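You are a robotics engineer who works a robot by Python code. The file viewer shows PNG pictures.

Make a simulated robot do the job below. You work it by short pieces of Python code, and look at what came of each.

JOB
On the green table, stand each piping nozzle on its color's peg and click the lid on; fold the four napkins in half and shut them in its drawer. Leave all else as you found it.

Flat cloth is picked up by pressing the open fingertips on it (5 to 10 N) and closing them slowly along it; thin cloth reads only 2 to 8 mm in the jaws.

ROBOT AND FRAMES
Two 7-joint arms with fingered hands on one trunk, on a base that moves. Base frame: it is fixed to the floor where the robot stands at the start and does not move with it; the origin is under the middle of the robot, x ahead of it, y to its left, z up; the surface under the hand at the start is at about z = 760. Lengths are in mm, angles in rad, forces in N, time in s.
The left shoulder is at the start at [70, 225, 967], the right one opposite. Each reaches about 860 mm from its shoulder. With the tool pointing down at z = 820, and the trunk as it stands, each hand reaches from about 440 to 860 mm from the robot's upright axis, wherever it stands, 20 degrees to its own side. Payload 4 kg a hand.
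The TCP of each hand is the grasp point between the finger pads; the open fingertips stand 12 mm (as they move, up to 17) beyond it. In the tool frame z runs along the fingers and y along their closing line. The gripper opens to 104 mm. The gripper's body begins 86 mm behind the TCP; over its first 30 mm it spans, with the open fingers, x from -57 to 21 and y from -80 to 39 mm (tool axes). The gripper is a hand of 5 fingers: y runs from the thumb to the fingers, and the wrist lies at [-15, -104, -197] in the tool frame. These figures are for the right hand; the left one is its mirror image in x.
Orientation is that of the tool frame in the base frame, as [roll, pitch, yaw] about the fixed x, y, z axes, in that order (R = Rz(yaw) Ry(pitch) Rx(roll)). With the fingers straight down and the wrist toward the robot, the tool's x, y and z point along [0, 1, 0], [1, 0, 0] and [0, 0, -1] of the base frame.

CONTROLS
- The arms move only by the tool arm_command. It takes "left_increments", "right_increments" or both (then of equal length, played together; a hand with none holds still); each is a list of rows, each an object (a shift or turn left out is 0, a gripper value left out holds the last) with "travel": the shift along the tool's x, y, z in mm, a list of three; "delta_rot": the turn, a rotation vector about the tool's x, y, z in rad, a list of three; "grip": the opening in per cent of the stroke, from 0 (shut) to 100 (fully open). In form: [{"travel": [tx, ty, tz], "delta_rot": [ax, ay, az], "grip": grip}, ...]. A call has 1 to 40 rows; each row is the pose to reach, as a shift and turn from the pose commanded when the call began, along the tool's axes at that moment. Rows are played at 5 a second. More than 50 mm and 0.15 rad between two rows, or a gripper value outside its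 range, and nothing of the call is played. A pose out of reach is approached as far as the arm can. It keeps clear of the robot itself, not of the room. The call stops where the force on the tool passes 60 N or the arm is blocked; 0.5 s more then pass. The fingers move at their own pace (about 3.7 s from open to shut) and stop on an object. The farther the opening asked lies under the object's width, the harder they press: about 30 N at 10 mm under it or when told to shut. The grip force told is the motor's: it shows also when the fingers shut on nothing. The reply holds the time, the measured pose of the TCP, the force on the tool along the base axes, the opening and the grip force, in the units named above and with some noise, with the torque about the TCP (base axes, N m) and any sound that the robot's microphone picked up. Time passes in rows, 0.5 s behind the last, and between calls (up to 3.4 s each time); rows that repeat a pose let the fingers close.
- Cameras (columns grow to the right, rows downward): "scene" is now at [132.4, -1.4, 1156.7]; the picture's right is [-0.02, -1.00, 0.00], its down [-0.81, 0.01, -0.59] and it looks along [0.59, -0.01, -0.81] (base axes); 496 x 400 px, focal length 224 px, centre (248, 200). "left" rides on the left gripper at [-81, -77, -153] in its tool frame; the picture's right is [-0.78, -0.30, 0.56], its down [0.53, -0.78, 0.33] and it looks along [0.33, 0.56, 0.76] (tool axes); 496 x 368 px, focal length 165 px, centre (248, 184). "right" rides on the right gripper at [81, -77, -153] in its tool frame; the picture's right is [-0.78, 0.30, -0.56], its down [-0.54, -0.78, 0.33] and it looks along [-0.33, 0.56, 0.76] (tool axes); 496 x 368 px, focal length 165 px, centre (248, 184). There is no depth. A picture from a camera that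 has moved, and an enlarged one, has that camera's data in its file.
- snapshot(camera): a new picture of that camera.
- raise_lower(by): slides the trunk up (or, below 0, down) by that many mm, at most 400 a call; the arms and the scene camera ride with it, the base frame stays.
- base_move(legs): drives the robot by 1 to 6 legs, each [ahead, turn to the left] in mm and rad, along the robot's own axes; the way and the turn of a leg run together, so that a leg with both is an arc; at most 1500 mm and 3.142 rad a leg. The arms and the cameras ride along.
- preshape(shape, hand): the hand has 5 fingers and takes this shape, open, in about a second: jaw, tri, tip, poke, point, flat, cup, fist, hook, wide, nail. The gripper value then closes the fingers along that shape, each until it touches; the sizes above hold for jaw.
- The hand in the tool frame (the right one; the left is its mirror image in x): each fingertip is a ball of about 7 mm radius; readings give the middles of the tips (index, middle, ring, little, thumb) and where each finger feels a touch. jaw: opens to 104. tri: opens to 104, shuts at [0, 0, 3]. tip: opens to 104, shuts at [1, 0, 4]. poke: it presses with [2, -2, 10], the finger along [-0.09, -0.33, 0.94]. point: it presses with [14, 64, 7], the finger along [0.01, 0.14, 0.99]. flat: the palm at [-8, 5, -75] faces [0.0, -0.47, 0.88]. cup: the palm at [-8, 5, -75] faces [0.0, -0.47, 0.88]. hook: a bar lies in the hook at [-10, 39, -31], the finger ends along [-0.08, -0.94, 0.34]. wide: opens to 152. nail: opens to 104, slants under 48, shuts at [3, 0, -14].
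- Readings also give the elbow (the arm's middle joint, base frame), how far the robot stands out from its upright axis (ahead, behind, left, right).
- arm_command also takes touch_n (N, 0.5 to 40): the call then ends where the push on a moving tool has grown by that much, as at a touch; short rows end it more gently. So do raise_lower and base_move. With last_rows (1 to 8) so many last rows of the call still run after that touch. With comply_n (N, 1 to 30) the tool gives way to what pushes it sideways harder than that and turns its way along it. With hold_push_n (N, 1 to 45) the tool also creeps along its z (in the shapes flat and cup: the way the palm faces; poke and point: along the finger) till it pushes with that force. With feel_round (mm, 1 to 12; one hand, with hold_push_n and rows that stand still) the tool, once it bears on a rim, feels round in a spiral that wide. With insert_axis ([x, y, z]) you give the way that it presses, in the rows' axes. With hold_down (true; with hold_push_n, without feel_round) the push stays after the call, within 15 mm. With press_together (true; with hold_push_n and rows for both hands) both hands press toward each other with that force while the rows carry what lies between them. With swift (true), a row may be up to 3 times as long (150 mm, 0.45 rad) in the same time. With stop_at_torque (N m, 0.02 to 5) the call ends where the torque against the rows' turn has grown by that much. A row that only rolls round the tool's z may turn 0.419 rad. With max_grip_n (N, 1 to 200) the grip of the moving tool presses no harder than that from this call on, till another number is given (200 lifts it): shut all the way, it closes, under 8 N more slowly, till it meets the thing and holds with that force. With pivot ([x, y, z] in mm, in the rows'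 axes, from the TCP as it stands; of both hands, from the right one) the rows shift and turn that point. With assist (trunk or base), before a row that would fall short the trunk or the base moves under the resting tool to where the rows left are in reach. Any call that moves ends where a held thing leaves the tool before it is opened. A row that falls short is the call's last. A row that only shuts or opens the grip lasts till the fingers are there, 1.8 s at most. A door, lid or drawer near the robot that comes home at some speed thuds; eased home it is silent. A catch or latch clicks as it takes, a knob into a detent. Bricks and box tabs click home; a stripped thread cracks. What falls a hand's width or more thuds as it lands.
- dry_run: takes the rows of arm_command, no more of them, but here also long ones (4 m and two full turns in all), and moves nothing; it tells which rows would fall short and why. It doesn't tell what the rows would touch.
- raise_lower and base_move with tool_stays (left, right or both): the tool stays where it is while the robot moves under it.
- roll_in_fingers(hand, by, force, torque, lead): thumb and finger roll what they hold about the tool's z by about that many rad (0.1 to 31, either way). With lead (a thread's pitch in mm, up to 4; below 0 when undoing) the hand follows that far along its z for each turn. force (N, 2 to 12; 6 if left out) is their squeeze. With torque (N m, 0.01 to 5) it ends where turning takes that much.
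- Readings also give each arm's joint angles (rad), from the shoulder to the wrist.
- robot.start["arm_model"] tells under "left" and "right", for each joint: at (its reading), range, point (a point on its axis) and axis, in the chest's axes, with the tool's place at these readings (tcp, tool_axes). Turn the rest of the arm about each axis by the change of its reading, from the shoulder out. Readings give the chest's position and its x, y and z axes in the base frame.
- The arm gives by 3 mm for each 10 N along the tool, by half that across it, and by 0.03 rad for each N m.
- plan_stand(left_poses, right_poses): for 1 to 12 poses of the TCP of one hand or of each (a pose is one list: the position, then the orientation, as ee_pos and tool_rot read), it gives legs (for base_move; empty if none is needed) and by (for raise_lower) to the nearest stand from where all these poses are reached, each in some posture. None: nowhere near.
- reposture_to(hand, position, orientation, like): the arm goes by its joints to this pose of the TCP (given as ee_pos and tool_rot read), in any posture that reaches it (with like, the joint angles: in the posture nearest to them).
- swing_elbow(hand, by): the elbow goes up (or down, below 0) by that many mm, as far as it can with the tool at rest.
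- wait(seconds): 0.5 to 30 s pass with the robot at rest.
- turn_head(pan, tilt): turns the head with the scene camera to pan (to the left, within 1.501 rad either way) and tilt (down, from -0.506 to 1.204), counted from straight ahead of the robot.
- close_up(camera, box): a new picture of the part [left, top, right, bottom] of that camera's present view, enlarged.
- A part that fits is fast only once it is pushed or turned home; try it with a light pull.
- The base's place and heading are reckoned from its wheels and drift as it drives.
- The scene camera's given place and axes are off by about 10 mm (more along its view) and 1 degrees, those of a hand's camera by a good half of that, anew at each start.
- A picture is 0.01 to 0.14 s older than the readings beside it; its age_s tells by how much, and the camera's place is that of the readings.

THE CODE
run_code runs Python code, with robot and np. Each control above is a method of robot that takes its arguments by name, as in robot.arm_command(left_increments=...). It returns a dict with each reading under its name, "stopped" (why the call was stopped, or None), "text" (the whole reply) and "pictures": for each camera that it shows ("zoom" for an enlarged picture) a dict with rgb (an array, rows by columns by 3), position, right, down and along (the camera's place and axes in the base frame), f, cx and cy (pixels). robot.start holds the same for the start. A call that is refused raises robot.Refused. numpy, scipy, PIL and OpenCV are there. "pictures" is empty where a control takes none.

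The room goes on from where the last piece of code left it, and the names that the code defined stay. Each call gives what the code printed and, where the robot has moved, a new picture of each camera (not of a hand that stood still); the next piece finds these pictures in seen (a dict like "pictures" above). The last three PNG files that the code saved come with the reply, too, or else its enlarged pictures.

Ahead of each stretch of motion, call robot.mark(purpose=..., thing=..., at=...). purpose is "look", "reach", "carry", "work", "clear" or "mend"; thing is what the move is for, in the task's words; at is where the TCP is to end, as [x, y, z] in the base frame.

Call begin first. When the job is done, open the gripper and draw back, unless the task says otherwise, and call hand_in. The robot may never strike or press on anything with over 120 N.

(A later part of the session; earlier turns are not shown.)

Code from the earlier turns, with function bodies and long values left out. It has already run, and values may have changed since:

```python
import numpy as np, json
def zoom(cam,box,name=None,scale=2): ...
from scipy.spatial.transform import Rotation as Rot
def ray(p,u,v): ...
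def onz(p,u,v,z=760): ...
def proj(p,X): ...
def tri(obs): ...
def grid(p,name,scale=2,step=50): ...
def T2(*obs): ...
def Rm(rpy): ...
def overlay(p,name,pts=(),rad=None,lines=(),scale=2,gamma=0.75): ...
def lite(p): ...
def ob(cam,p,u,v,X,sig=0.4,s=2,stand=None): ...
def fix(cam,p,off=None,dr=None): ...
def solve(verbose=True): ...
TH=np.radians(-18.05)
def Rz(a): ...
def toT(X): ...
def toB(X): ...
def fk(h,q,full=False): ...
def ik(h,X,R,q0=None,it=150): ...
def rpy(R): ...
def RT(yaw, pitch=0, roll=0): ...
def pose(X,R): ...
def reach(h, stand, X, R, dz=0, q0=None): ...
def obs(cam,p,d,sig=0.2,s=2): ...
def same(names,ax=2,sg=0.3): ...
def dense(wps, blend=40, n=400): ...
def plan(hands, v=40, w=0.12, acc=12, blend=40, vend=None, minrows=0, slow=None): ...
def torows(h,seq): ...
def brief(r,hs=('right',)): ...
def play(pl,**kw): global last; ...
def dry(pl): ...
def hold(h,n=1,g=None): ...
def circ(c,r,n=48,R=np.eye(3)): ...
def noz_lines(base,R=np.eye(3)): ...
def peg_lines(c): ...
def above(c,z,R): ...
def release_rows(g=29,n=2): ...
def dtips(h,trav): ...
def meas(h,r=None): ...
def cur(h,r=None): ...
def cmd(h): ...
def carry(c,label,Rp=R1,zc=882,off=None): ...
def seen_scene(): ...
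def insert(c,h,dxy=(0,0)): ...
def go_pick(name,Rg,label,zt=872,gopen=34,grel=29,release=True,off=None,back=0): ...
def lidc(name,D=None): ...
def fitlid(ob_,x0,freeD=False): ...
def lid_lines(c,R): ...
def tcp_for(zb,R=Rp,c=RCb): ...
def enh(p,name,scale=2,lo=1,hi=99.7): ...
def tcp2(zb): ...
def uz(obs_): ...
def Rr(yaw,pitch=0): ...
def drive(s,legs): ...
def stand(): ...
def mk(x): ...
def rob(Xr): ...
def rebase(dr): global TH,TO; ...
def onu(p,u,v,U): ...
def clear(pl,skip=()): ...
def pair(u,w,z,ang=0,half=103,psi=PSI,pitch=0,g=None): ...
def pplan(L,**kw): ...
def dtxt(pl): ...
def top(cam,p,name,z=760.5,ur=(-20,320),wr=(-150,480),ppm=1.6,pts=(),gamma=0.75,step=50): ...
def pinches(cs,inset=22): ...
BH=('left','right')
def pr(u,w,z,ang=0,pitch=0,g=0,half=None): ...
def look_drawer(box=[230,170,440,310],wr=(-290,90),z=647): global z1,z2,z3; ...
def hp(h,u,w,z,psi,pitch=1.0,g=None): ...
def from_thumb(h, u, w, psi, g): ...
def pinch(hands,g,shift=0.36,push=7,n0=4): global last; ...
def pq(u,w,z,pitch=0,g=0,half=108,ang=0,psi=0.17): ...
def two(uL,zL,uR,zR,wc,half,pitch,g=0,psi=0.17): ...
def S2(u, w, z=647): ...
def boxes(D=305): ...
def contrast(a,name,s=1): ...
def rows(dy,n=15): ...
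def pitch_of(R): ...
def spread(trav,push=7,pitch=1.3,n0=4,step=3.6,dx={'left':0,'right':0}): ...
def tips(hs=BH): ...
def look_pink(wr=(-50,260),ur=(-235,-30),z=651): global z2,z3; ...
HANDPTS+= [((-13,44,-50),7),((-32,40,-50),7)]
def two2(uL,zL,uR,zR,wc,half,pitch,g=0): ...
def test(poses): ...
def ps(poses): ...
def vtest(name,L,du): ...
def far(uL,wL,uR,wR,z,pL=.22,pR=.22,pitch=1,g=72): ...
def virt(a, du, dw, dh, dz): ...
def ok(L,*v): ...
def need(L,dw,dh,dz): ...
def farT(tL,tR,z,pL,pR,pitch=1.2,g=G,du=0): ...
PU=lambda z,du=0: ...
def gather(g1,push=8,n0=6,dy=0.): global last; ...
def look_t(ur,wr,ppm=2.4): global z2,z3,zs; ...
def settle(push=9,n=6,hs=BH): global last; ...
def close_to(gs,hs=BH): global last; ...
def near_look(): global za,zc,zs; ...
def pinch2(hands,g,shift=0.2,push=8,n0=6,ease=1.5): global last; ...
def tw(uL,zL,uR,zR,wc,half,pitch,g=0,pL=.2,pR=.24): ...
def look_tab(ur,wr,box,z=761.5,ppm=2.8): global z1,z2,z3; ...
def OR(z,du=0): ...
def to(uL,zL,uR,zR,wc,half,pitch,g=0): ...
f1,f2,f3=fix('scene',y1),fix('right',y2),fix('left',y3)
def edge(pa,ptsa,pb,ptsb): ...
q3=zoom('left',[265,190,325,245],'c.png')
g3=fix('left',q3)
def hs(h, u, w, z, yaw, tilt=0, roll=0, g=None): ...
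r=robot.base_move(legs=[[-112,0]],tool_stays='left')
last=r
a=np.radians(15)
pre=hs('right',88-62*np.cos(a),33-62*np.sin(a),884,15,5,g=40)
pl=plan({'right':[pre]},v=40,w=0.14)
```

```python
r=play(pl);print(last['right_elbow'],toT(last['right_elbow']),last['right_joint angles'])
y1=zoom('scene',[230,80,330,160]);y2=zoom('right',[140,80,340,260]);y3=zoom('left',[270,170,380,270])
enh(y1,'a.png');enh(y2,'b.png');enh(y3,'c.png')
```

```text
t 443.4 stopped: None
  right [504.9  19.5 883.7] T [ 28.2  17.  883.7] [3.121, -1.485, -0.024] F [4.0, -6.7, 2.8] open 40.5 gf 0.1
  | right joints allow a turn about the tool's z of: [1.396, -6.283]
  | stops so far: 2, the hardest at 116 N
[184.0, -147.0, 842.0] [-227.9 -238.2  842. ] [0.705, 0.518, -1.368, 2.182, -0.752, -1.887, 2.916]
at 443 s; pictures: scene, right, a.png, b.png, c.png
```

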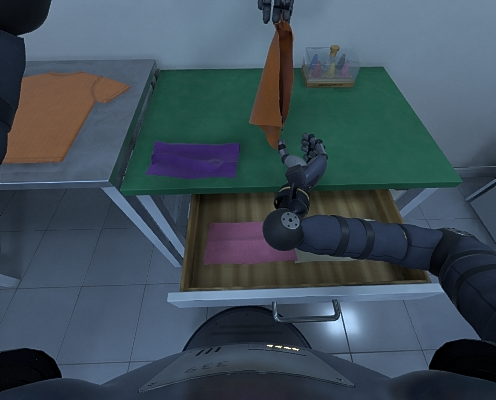

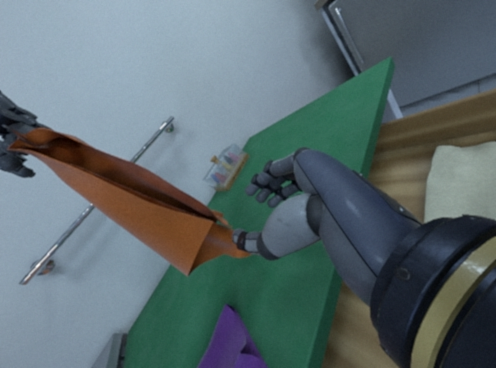

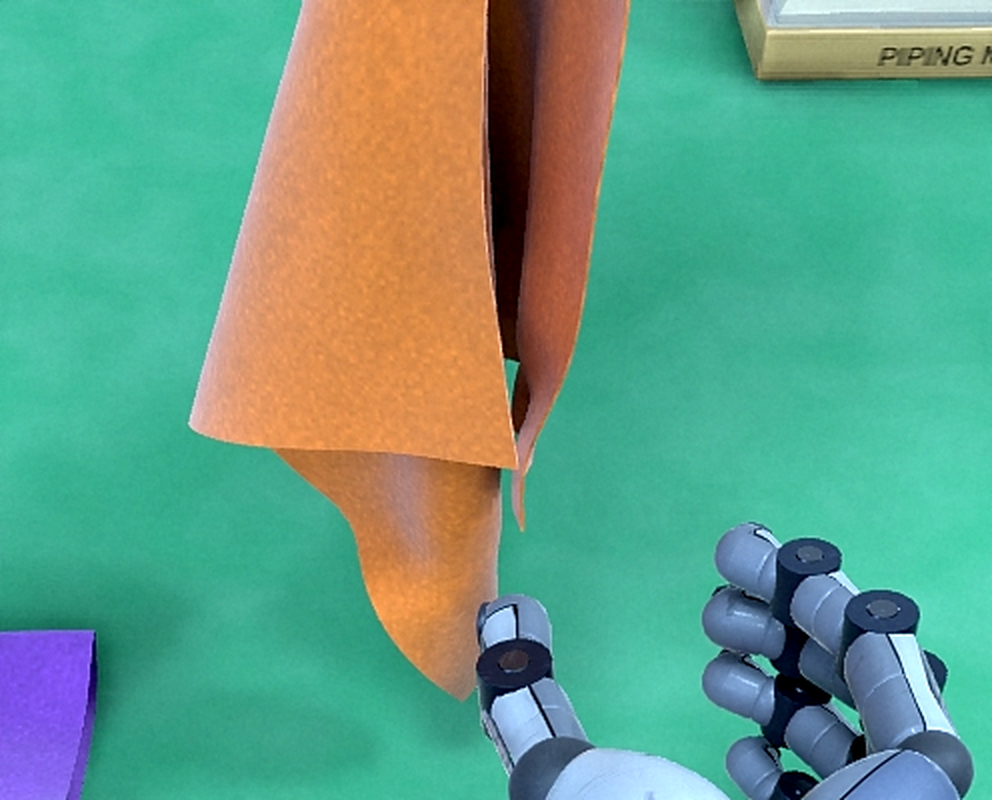

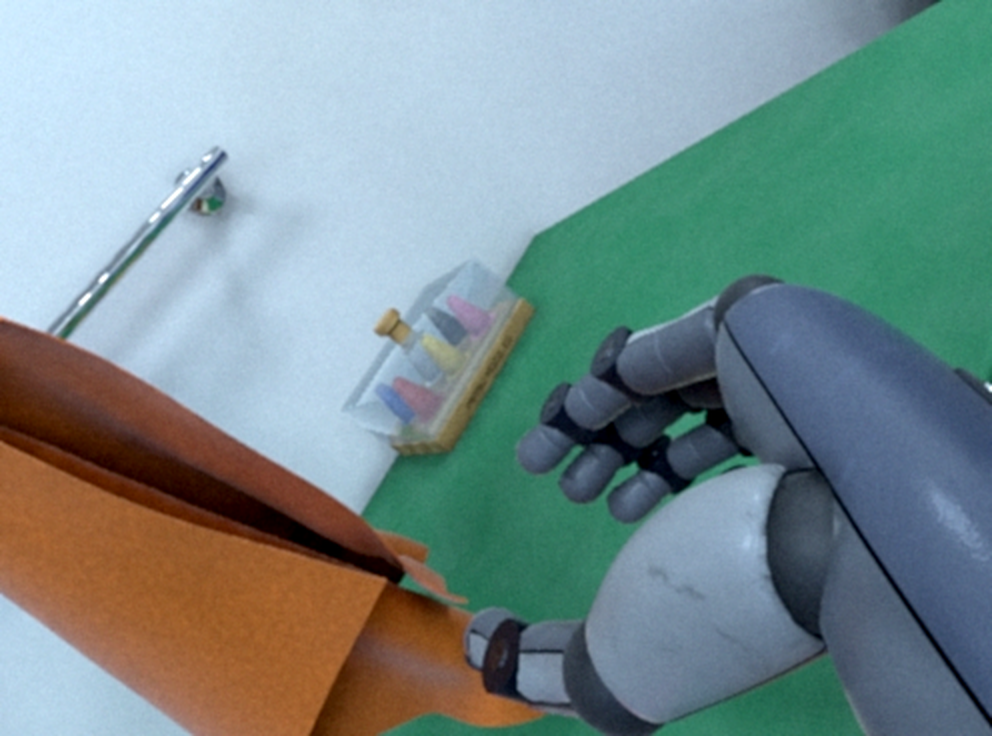

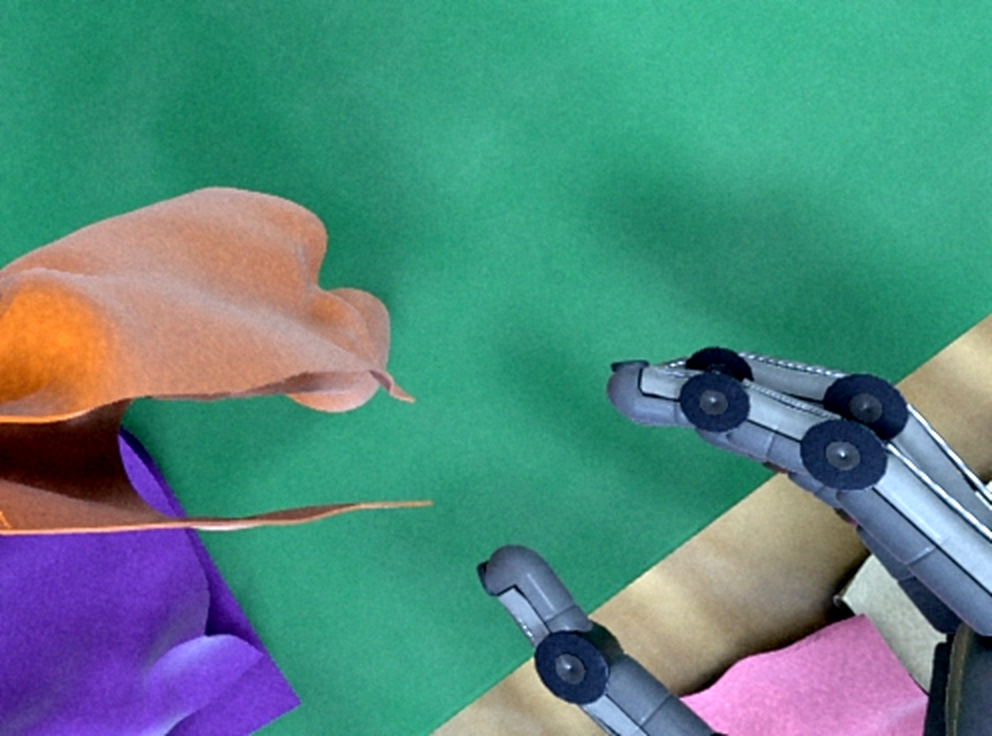

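```python
f1,f2,f3=fix('scene',y1),fix('right',y2),fix('left',y3)
for n,o in {'D':[(f1,517,469),(f2,387,580),(f3,431,503)],'B':[(f1,523,531),(f2,468,601),(f3,414,401)],'index':[(f1,745,557),(f2,541,450),(f3,635,392)],'thumb':[(f1,522,622),(f2,498,636),(f3,512,572)]}.items():
    X,e=T2(*o);print(n,toT(X),e)
tips(('right',))
print('C fold right side')
edge(f1,[(500,480),(500,540),(498,590),(463,700)],f2,[(400,585),(440,600),(470,615),(500,640),(540,712)])
print(np.round(toT(T2((f1,463,700),(f2,541,713))[0])))
```

```text
D [ 52.1  44.4 905.3] [0.4, 1.0, 1.4]
B [ 74.9  35.4 867.7] [0.3, 0.9, 1.2]
index [ 42.3  -9.9 886.9] [0.2, 1.8, 2.0]
thumb [ 28.   43.9 880.8] [1.5, 1.6, 2.3]
right [[40.0, -10.0, 890.0], [37.0, -9.0, 873.0], [34.0, -11.0, 856.0], [21.0, -18.0, 842.0], [24.0, 45.0, 883.0]]
C fold right side
(500, 480) [105.3  36.2 858.4] [0.0, 0.0]
(500, 540) [ 89.3  37.3 852.7] [0.0, 0.0]
(498, 590) [ 69.   40.3 854.5] [0.0, 0.0]
(463, 700) [ 27.3  53.8 858.2] [0.0, 0.0]
[ 28.  54. 857.]
at 443 s; pictures: none, as the robot has not moved
```

```python
robot.mark(purpose='mend',thing='orange napkin, free corner',at=toB([87,35,880]).tolist())
G=hs('right',87,35,880,15,4,g=32)
pl=plan({'right':[hs('right',50,25,880,15,4,g=36),G]},v=18,acc=8)
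r=play(pl)
y1=zoom('scene',[230,80,330,160]);y2=zoom('right',[190,130,310,240]);y3=zoom('left',[280,175,360,250])
enh(y1,'a.png');enh(y2,'b.png');enh(y3,'c.png')
```

```text
t 445.0 stopped: None
  right [566.1  18.7 879.4] T [ 86.8  34.6 879.4] [-3.092, -1.501, -0.093] F [4.5, -5.3, 3.0] open 35.1 gf 0.0
  | right joints allow a turn about the tool's z of: [1.396, -6.283]
  | stops so far: 2, the hardest at 116 N
at 445 s; pictures: scene, right, a.png, b.png, c.png
```

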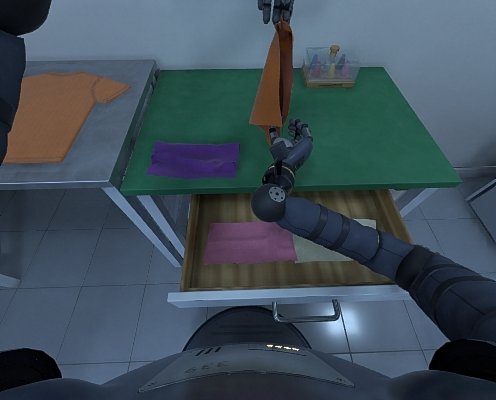

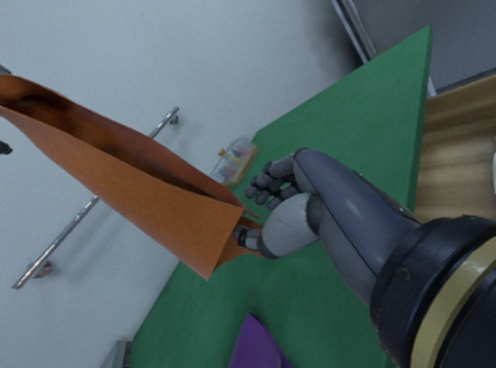

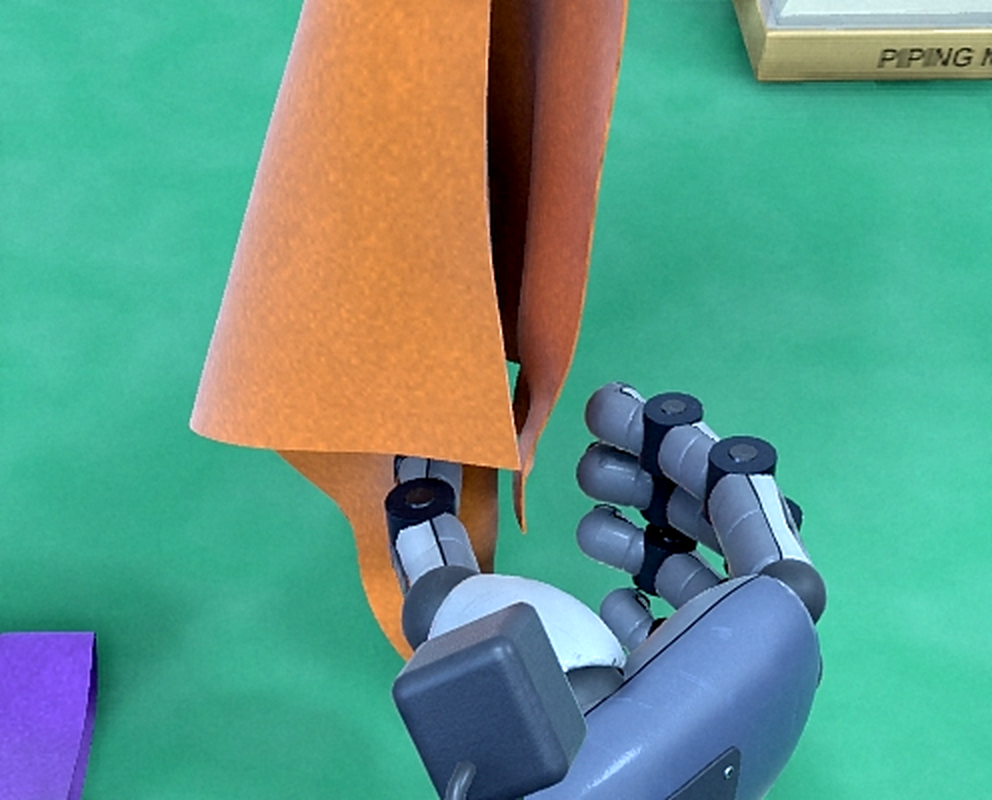

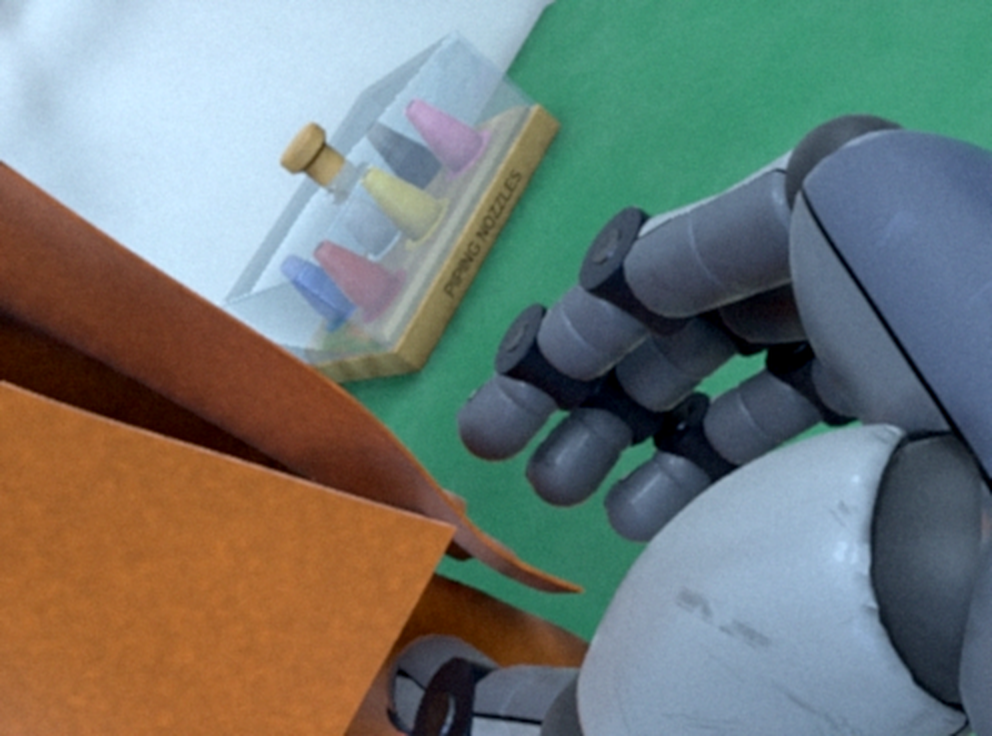

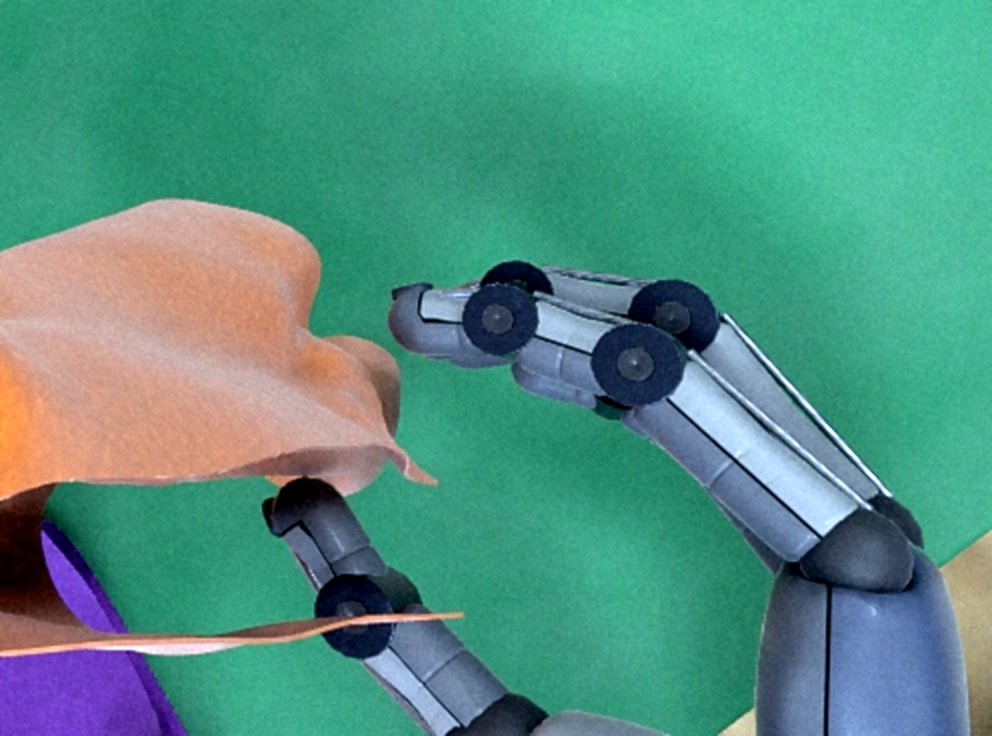

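```python
rr=[{'travel':[0.5,0,2],'grip':0.},{'travel':[1,0,4],'grip':0.}]+[{'travel':[1,0,4],'grip':0.}]*6
r=robot.arm_command(right_increments=rr);last=r;brief(r,('right',));print(r['right_fingertips'])
y1=zoom('scene',[230,80,330,160]);y2=zoom('right',[190,130,310,240]);y3=zoom('left',[280,175,360,250])
enh(y1,'a.png');enh(y2,'b.png');enh(y3,'c.png')
```

```text
t 447.1 stopped: None
  right [570.4  18.1 880.2] T [ 91.1  35.3 880.2] [-3.092, -1.501, -0.093] F [4.2, -5.3, 3.1] open 0.0 gf 26.5
  | left_mean force: [0.03, -0.26, 0.0]
  | right_mean force: [4.25, -5.22, 3.06]
  | right joints allow a turn about the tool's z of: [1.396, -3.142]
  | stops so far: 2, the hardest at 116 N
[[6.6, 2.9, 3.6], [-10.9, 2.7, 3.2], [-27.5, 0.3, -0.1], [-42.1, 2.1, -12.5], [-0.2, -10.4, 4.4]]
at 448 s; pictures: scene, right, a.png, b.png, c.png
```

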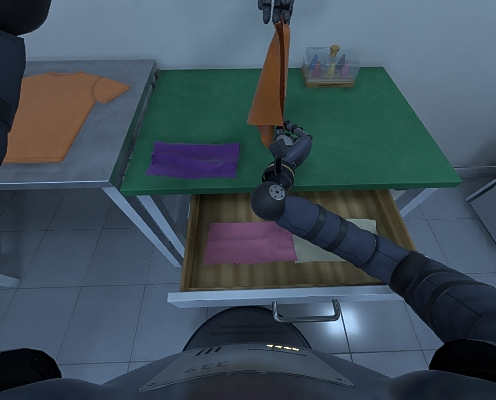

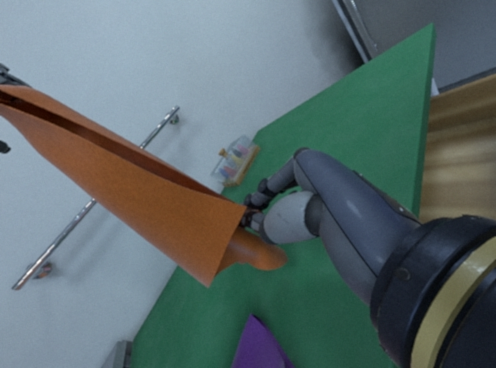

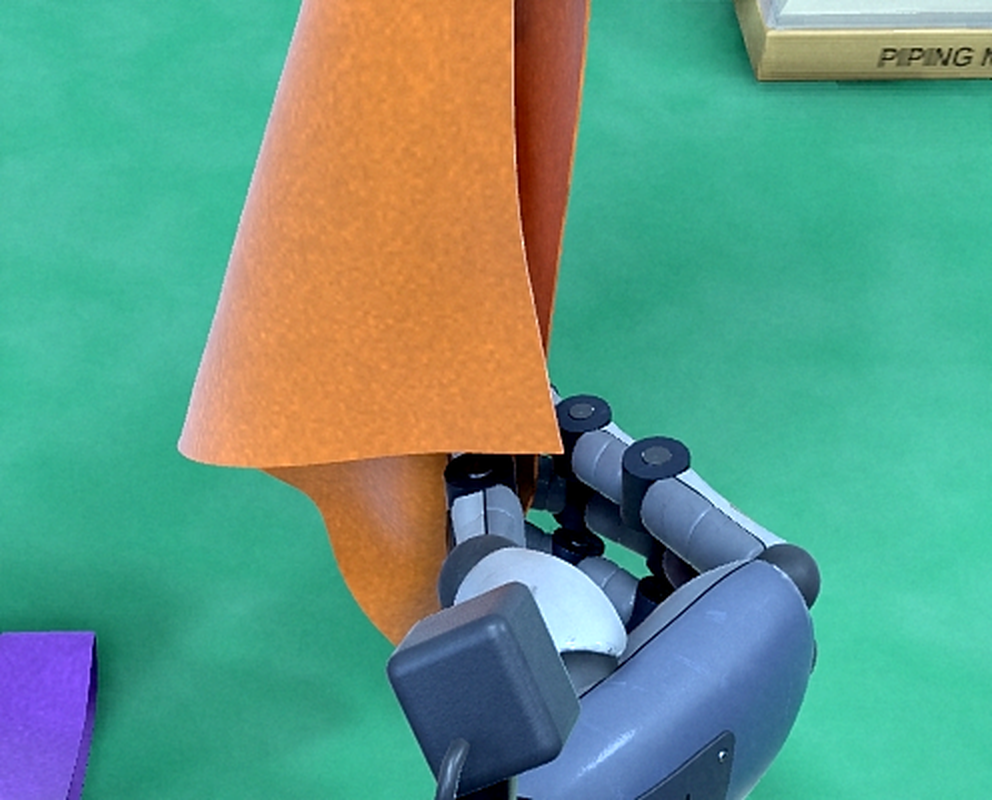

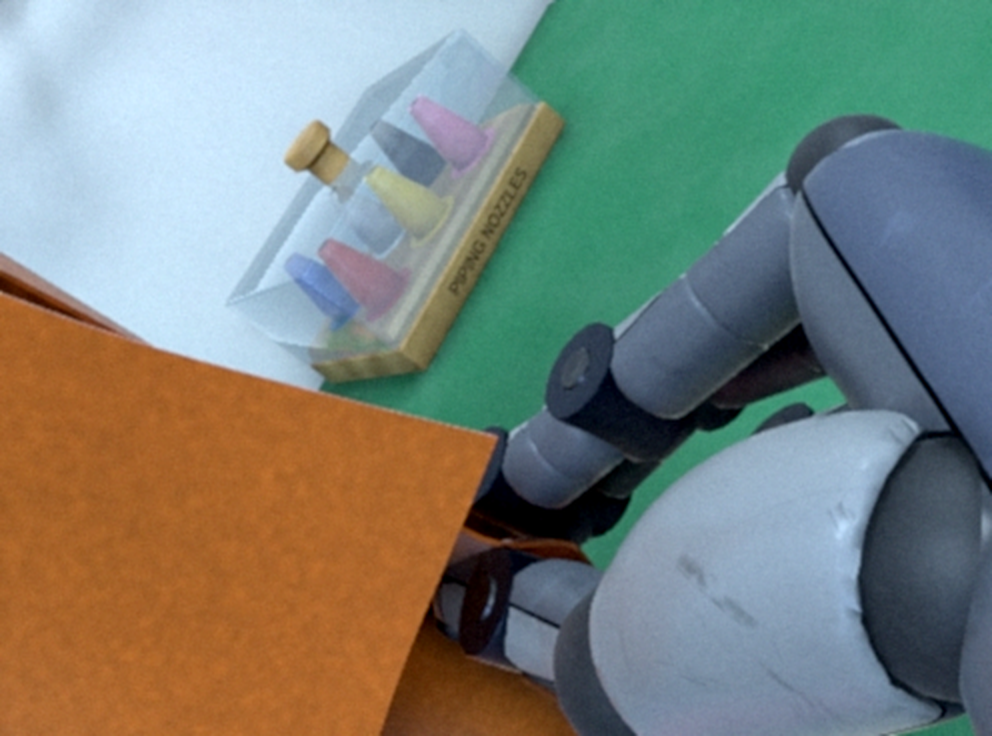

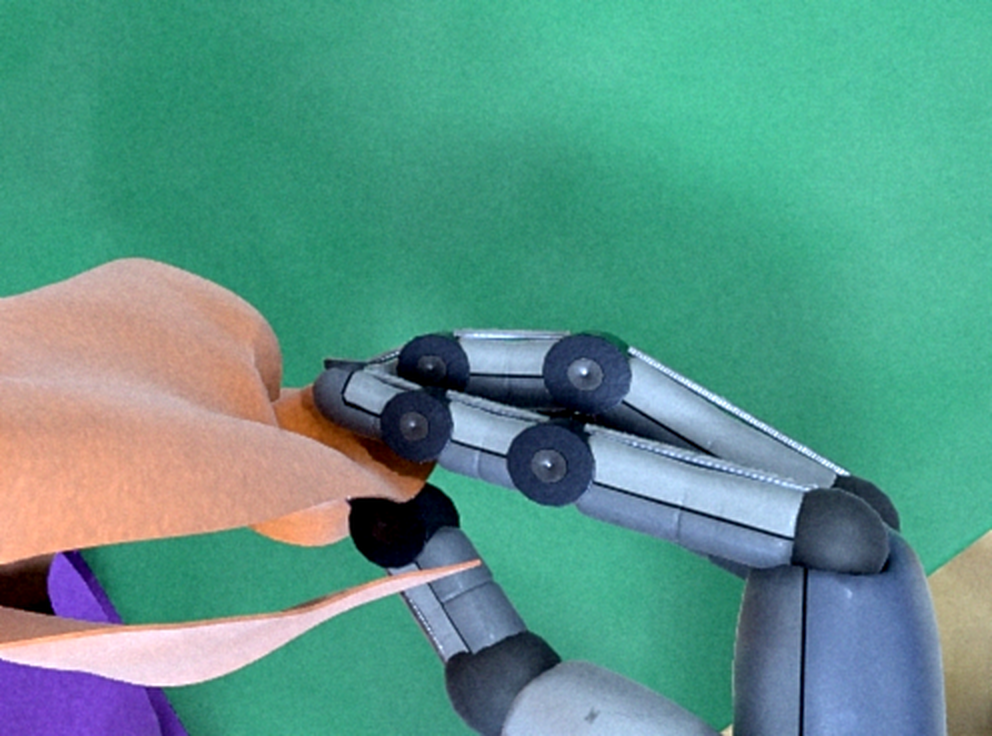

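```python
from scipy.spatial.transform import Slerp
R0=cur('right')[1];Rend=hp('right',0,0,0,.22,-8)[1]
sl=Slerp([0,1],Rot.from_matrix([R0,Rend]))
L=[]
for (lu,lw,lz),rel,k in [((100,62,1078),(-16,-75,-183),.10),((80,68,1066),(-10,-135,-138),.35),((58,74,1048),(-4,-183,-60),.68),((34,77,990),(0,-186,44),1.)]:
    P=np.array([lu,lw,lz],float);Q=P+rel
    print(np.linalg.norm(rel).round(),Q)
    L.append({'left':hp('left',*P,.22,-12+4*k,0),'right':(toB(Q),sl(k).as_matrix(),0)})
pl=pplan(L,v=26,w=0.12,acc=6,blend=50)
print(len(pl['right']),dtxt(pl));clear(pl)
print([int(np.linalg.norm(a[0]-b[0])) for a,b in zip(pl['left'],pl['right'])])
```

```text
198.0 [ 84. -13. 895.]
193.0 [ 70. -67. 928.]
193.0 [  54. -109.  988.]
191.0 [  34. -109. 1034.]
22 every row is in reach
left {}
right {}
[205, 202, 199, 195, 193, 192, 191, 189, 188, 187, 187, 187, 186, 186, 185, 185, 184, 185, 186, 188, 190, 191]
at 450 s; pictures: scene
```

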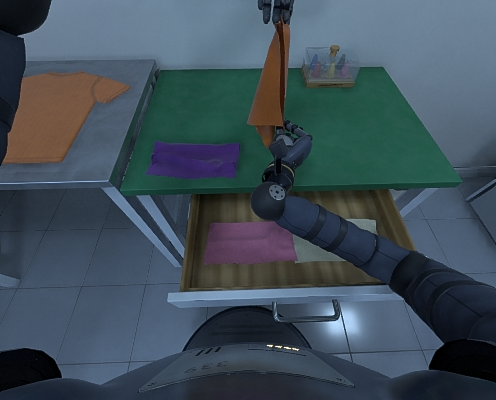

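```python
robot.mark(purpose='carry',thing='orange napkin',at=toB([34,-109,1034]).tolist())
r=play(pl);print(r['right_fingertips'],r['right_joint angles'],r['right_elbow'])
y1=zoom('scene',[220,10,400,170]);y2=zoom('right',[0,0,400,368]);y3=zoom('left',[96,0,496,368])
enh(y1,'a.png');enh(y2,'b.png');enh(y3,'c.png')
```

```text
t 454.9 stopped: None
  left [529.   74.5 989.5] T [ 34.7  76.7 989.5] [-3.005, 0.0, 1.047] F [0.2, -1.2, -0.2] open 0.0 gf 29.6
  right [ 472.8 -102.2 1034. ] T [  34.1 -108.8 1034. ] [-3.0, -0.002, 1.487] F [0.4, -0.6, -0.1] open 0.0 gf 30.3
  | left joints allow a turn about the tool's z of: [2.269, -1.396]
  | right joints allow a turn about the tool's z of: [2.269, -1.92]
  | stops so far: 2, the hardest at 116 N
[[6.4, 2.2, 4.3], [-9.3, 3.4, 4.3], [-27.5, 0.3, -0.1], [-42.1, 2.1, -12.5], [-3.0, -3.5, 0.8]] [1.532, 0.883, -0.941, 1.813, 1.374, -1.756, 0.599] [179.0, -249.0, 1070.0]
at 455 s; pictures: scene, right, left, a.png, b.png, c.png
```

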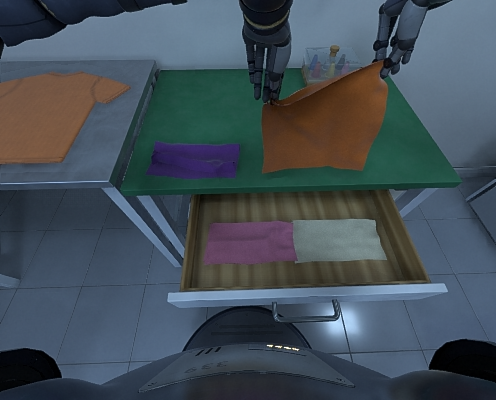

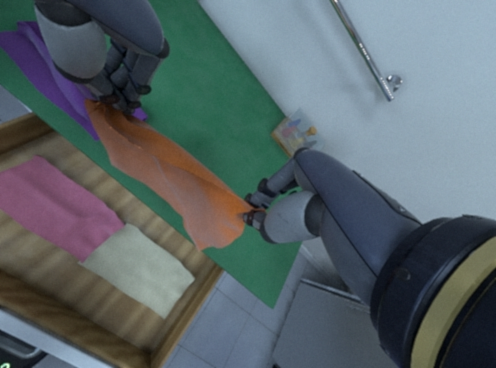

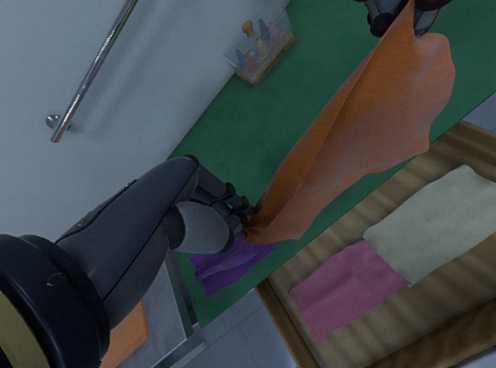

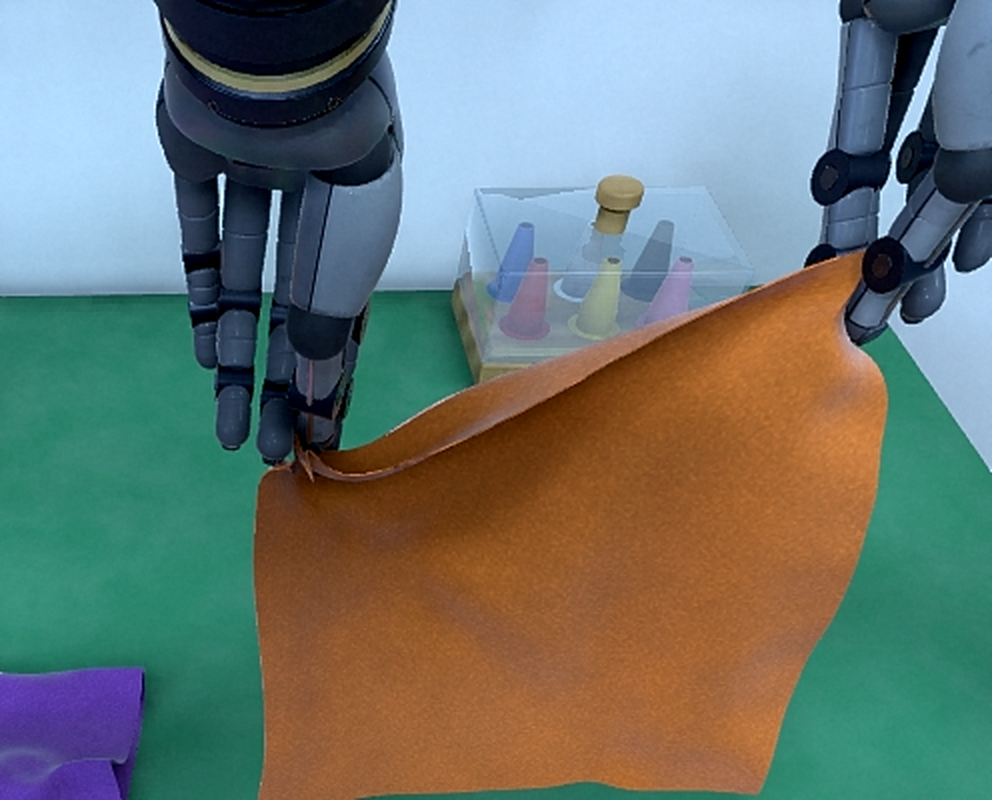

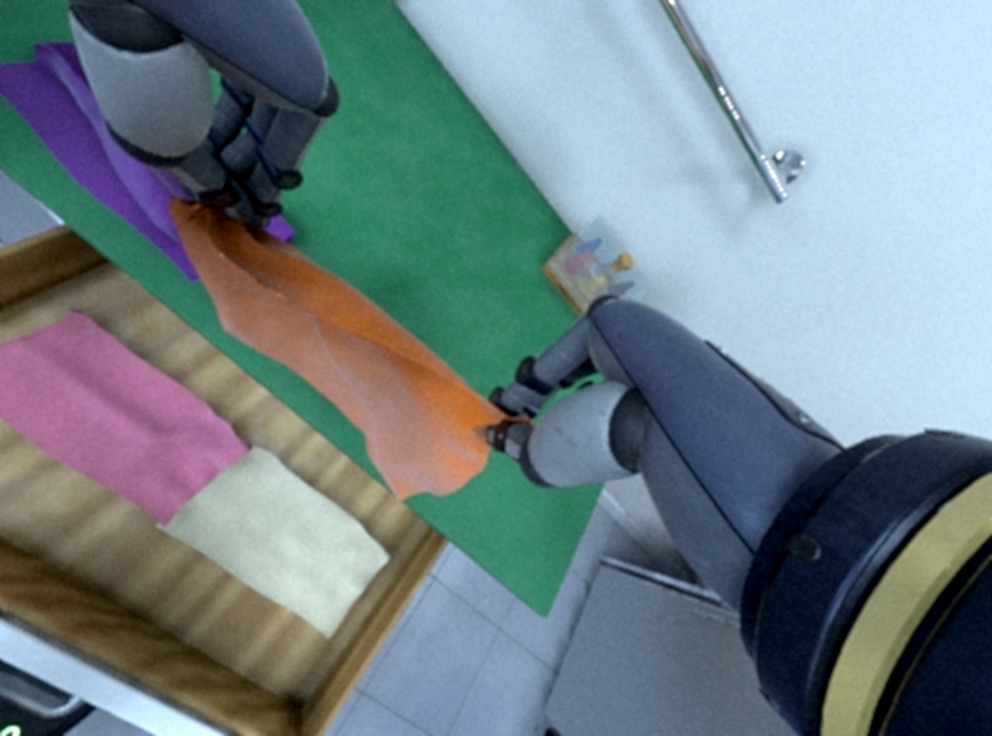

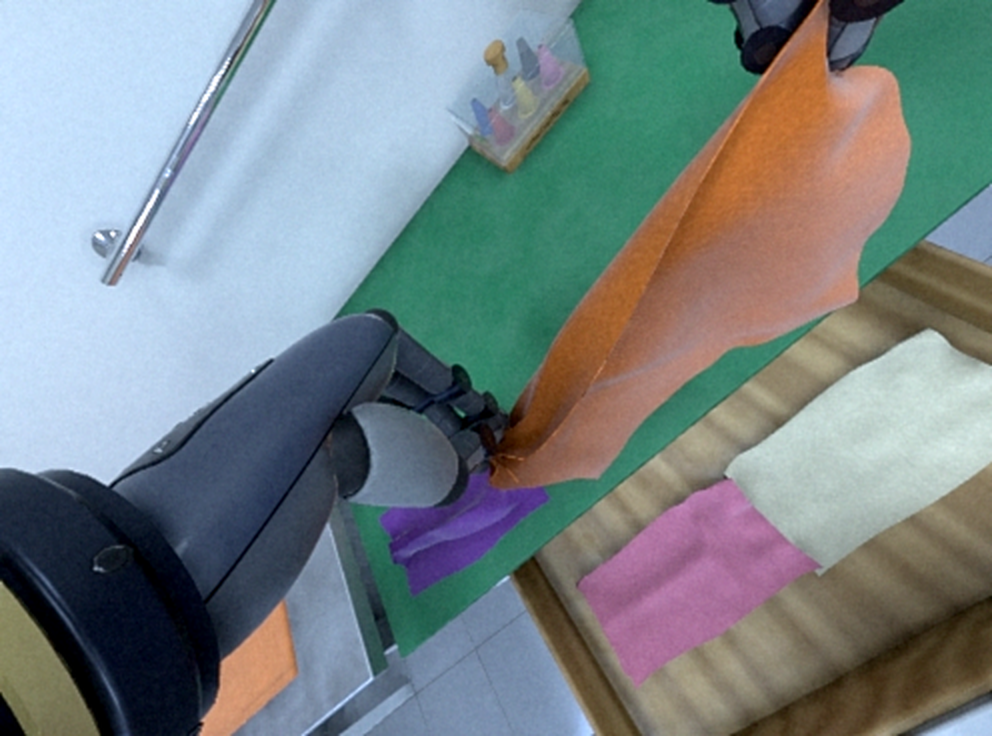

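```python
y1=zoom('scene',[240,40,400,180]);enh(y1,'a.png')
y2=zoom('right',[60,80,280,260]);enh(y2,'b.png')
y3=zoom('left',[220,20,480,260]);enh(y3,'c.png')
```

```text
at 455 s; pictures: a.png, b.png, c.png
```

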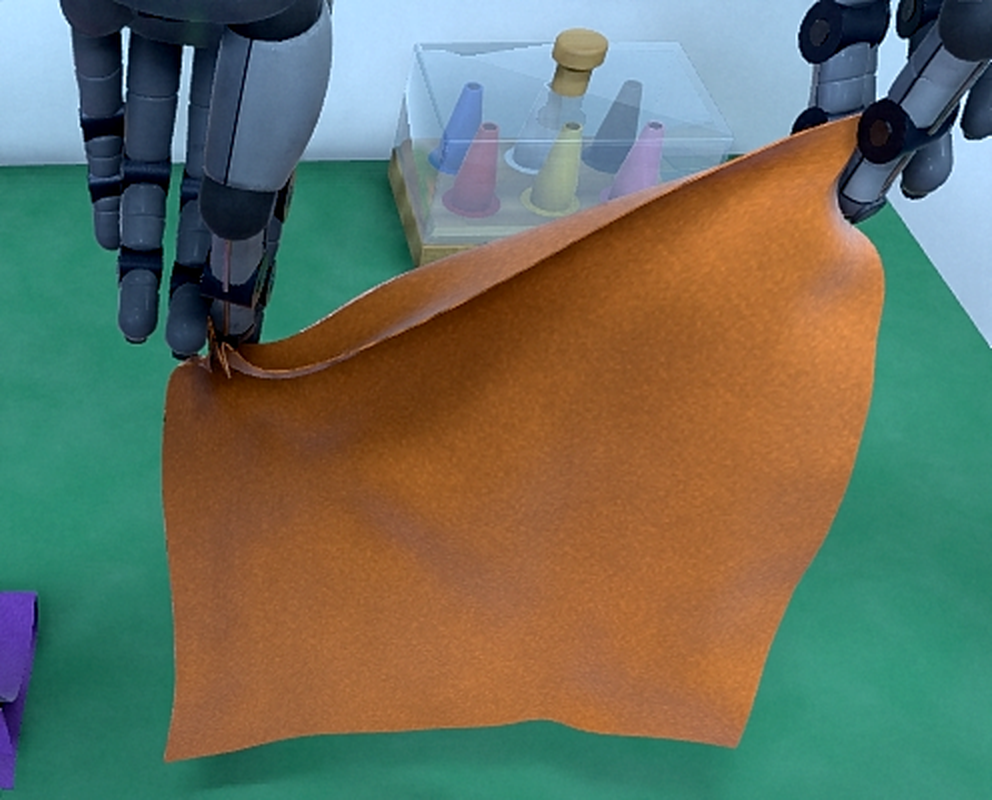

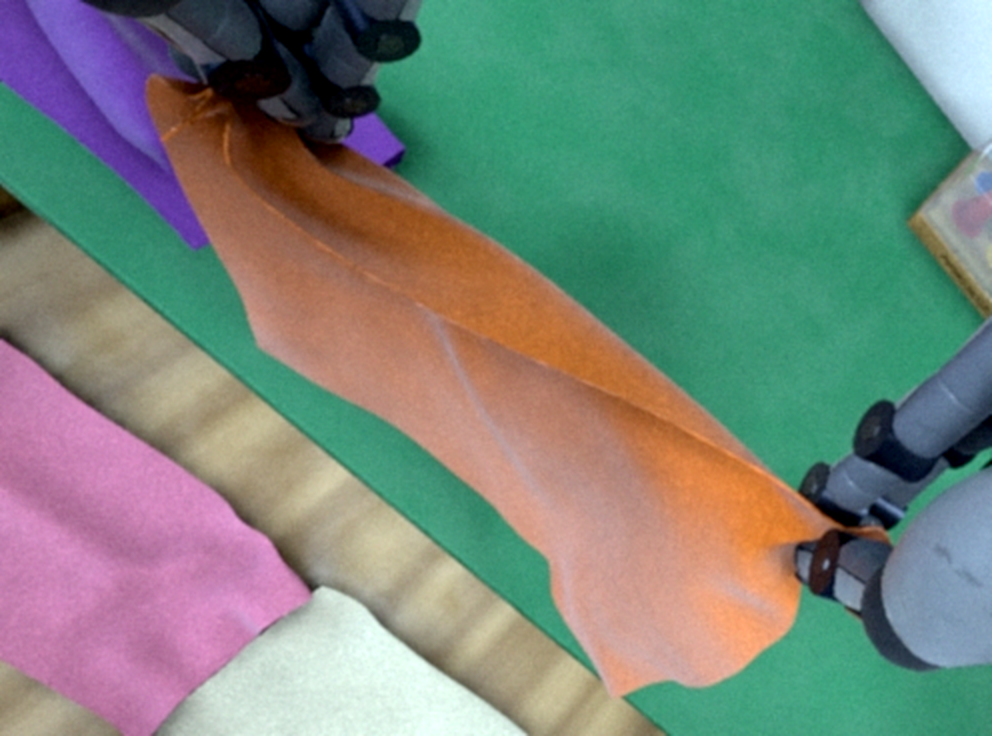

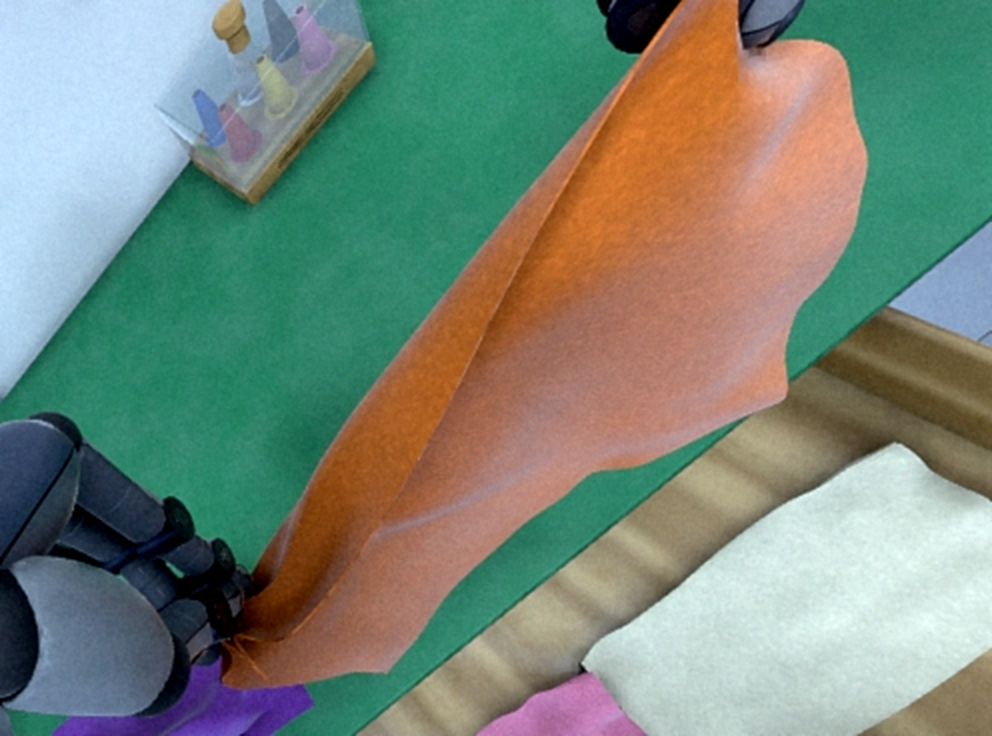

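```python
f1,f2,f3=fix('scene',y1),fix('right',y2),fix('left',y3)
for n,o in {'D':[(f1,165,761),(f2,258,346),(f3,387,672)],'C':[(f1,738,747),(f2,615,696),(f3,787,399)],'mid':[(f1,545,719),(f2,548,560),(f3,598,471)],'A':[(f1,229,377),(f2,163,140),(f3,262,675)]}.items():
    X,e=T2(*o);print(n,toT(X),e)
```

```text
D [  7.5  86.8 800.8] [0.6, 1.0, 1.1]
C [ -14.  -152.   826.3] [0.4, 1.2, 1.3]
mid [ 17.  -81.7 811.5] [0.5, 1.3, 1.3]
A [  7.9  76.  989.7] [0.1, 1.1, 1.3]
at 455 s; pictures: none, as the robot has not moved
```

```python
def lr(l,r_,pitch,g=0): return {'left':hp('left',*l,.22,pitch,g),'right':hp('right',*r_,.22,pitch,g)}
L=[lr((60,84,960),(70,-107,985),-10),lr((92,84,917),(101,-107,944),-12),lr((138,84,868),(143,-107,896),-12),lr((168,84,828),(168,-107,857),-8)]
pl=pplan(L,v=18,acc=5,blend=30)
print(len(pl['right']),dtxt(pl));clear(pl)
robot.mark(purpose='work',thing='orange napkin, lay the lower half',at=toB([168,-107,857]).tolist())
r=play(pl)
look_tab((-20,220),(-200,160),[230,90,400,200])
```

```text
16 every row is in reach
left {'table': (55, 15, (-0.0, 22.0, 3.0))}
right {}
t 459.1 stopped: None
  left [658.1  41.3 827.7] T [167.8  83.8 827.7] [-3.004, 0.003, 1.044] F [-0.3, -0.2, 1.2] open 0.0 gf 29.9
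  right [ 601.2 -140.8  856.9] T [ 168.2 -107.   856.9] [-2.998, -0.002, 1.483] F [-0.3, 0.6, 1.1] open 0.0 gf 29.7
  | left joints allow a turn about the tool's z of: [1.222, -1.047]
  | right joints allow a turn about the tool's z of: [2.094, -1.222]
  | stops so far: 2, the hardest at 116 N
at 459 s; pictures: scene, right, left, a.png, b.png, c.png
```

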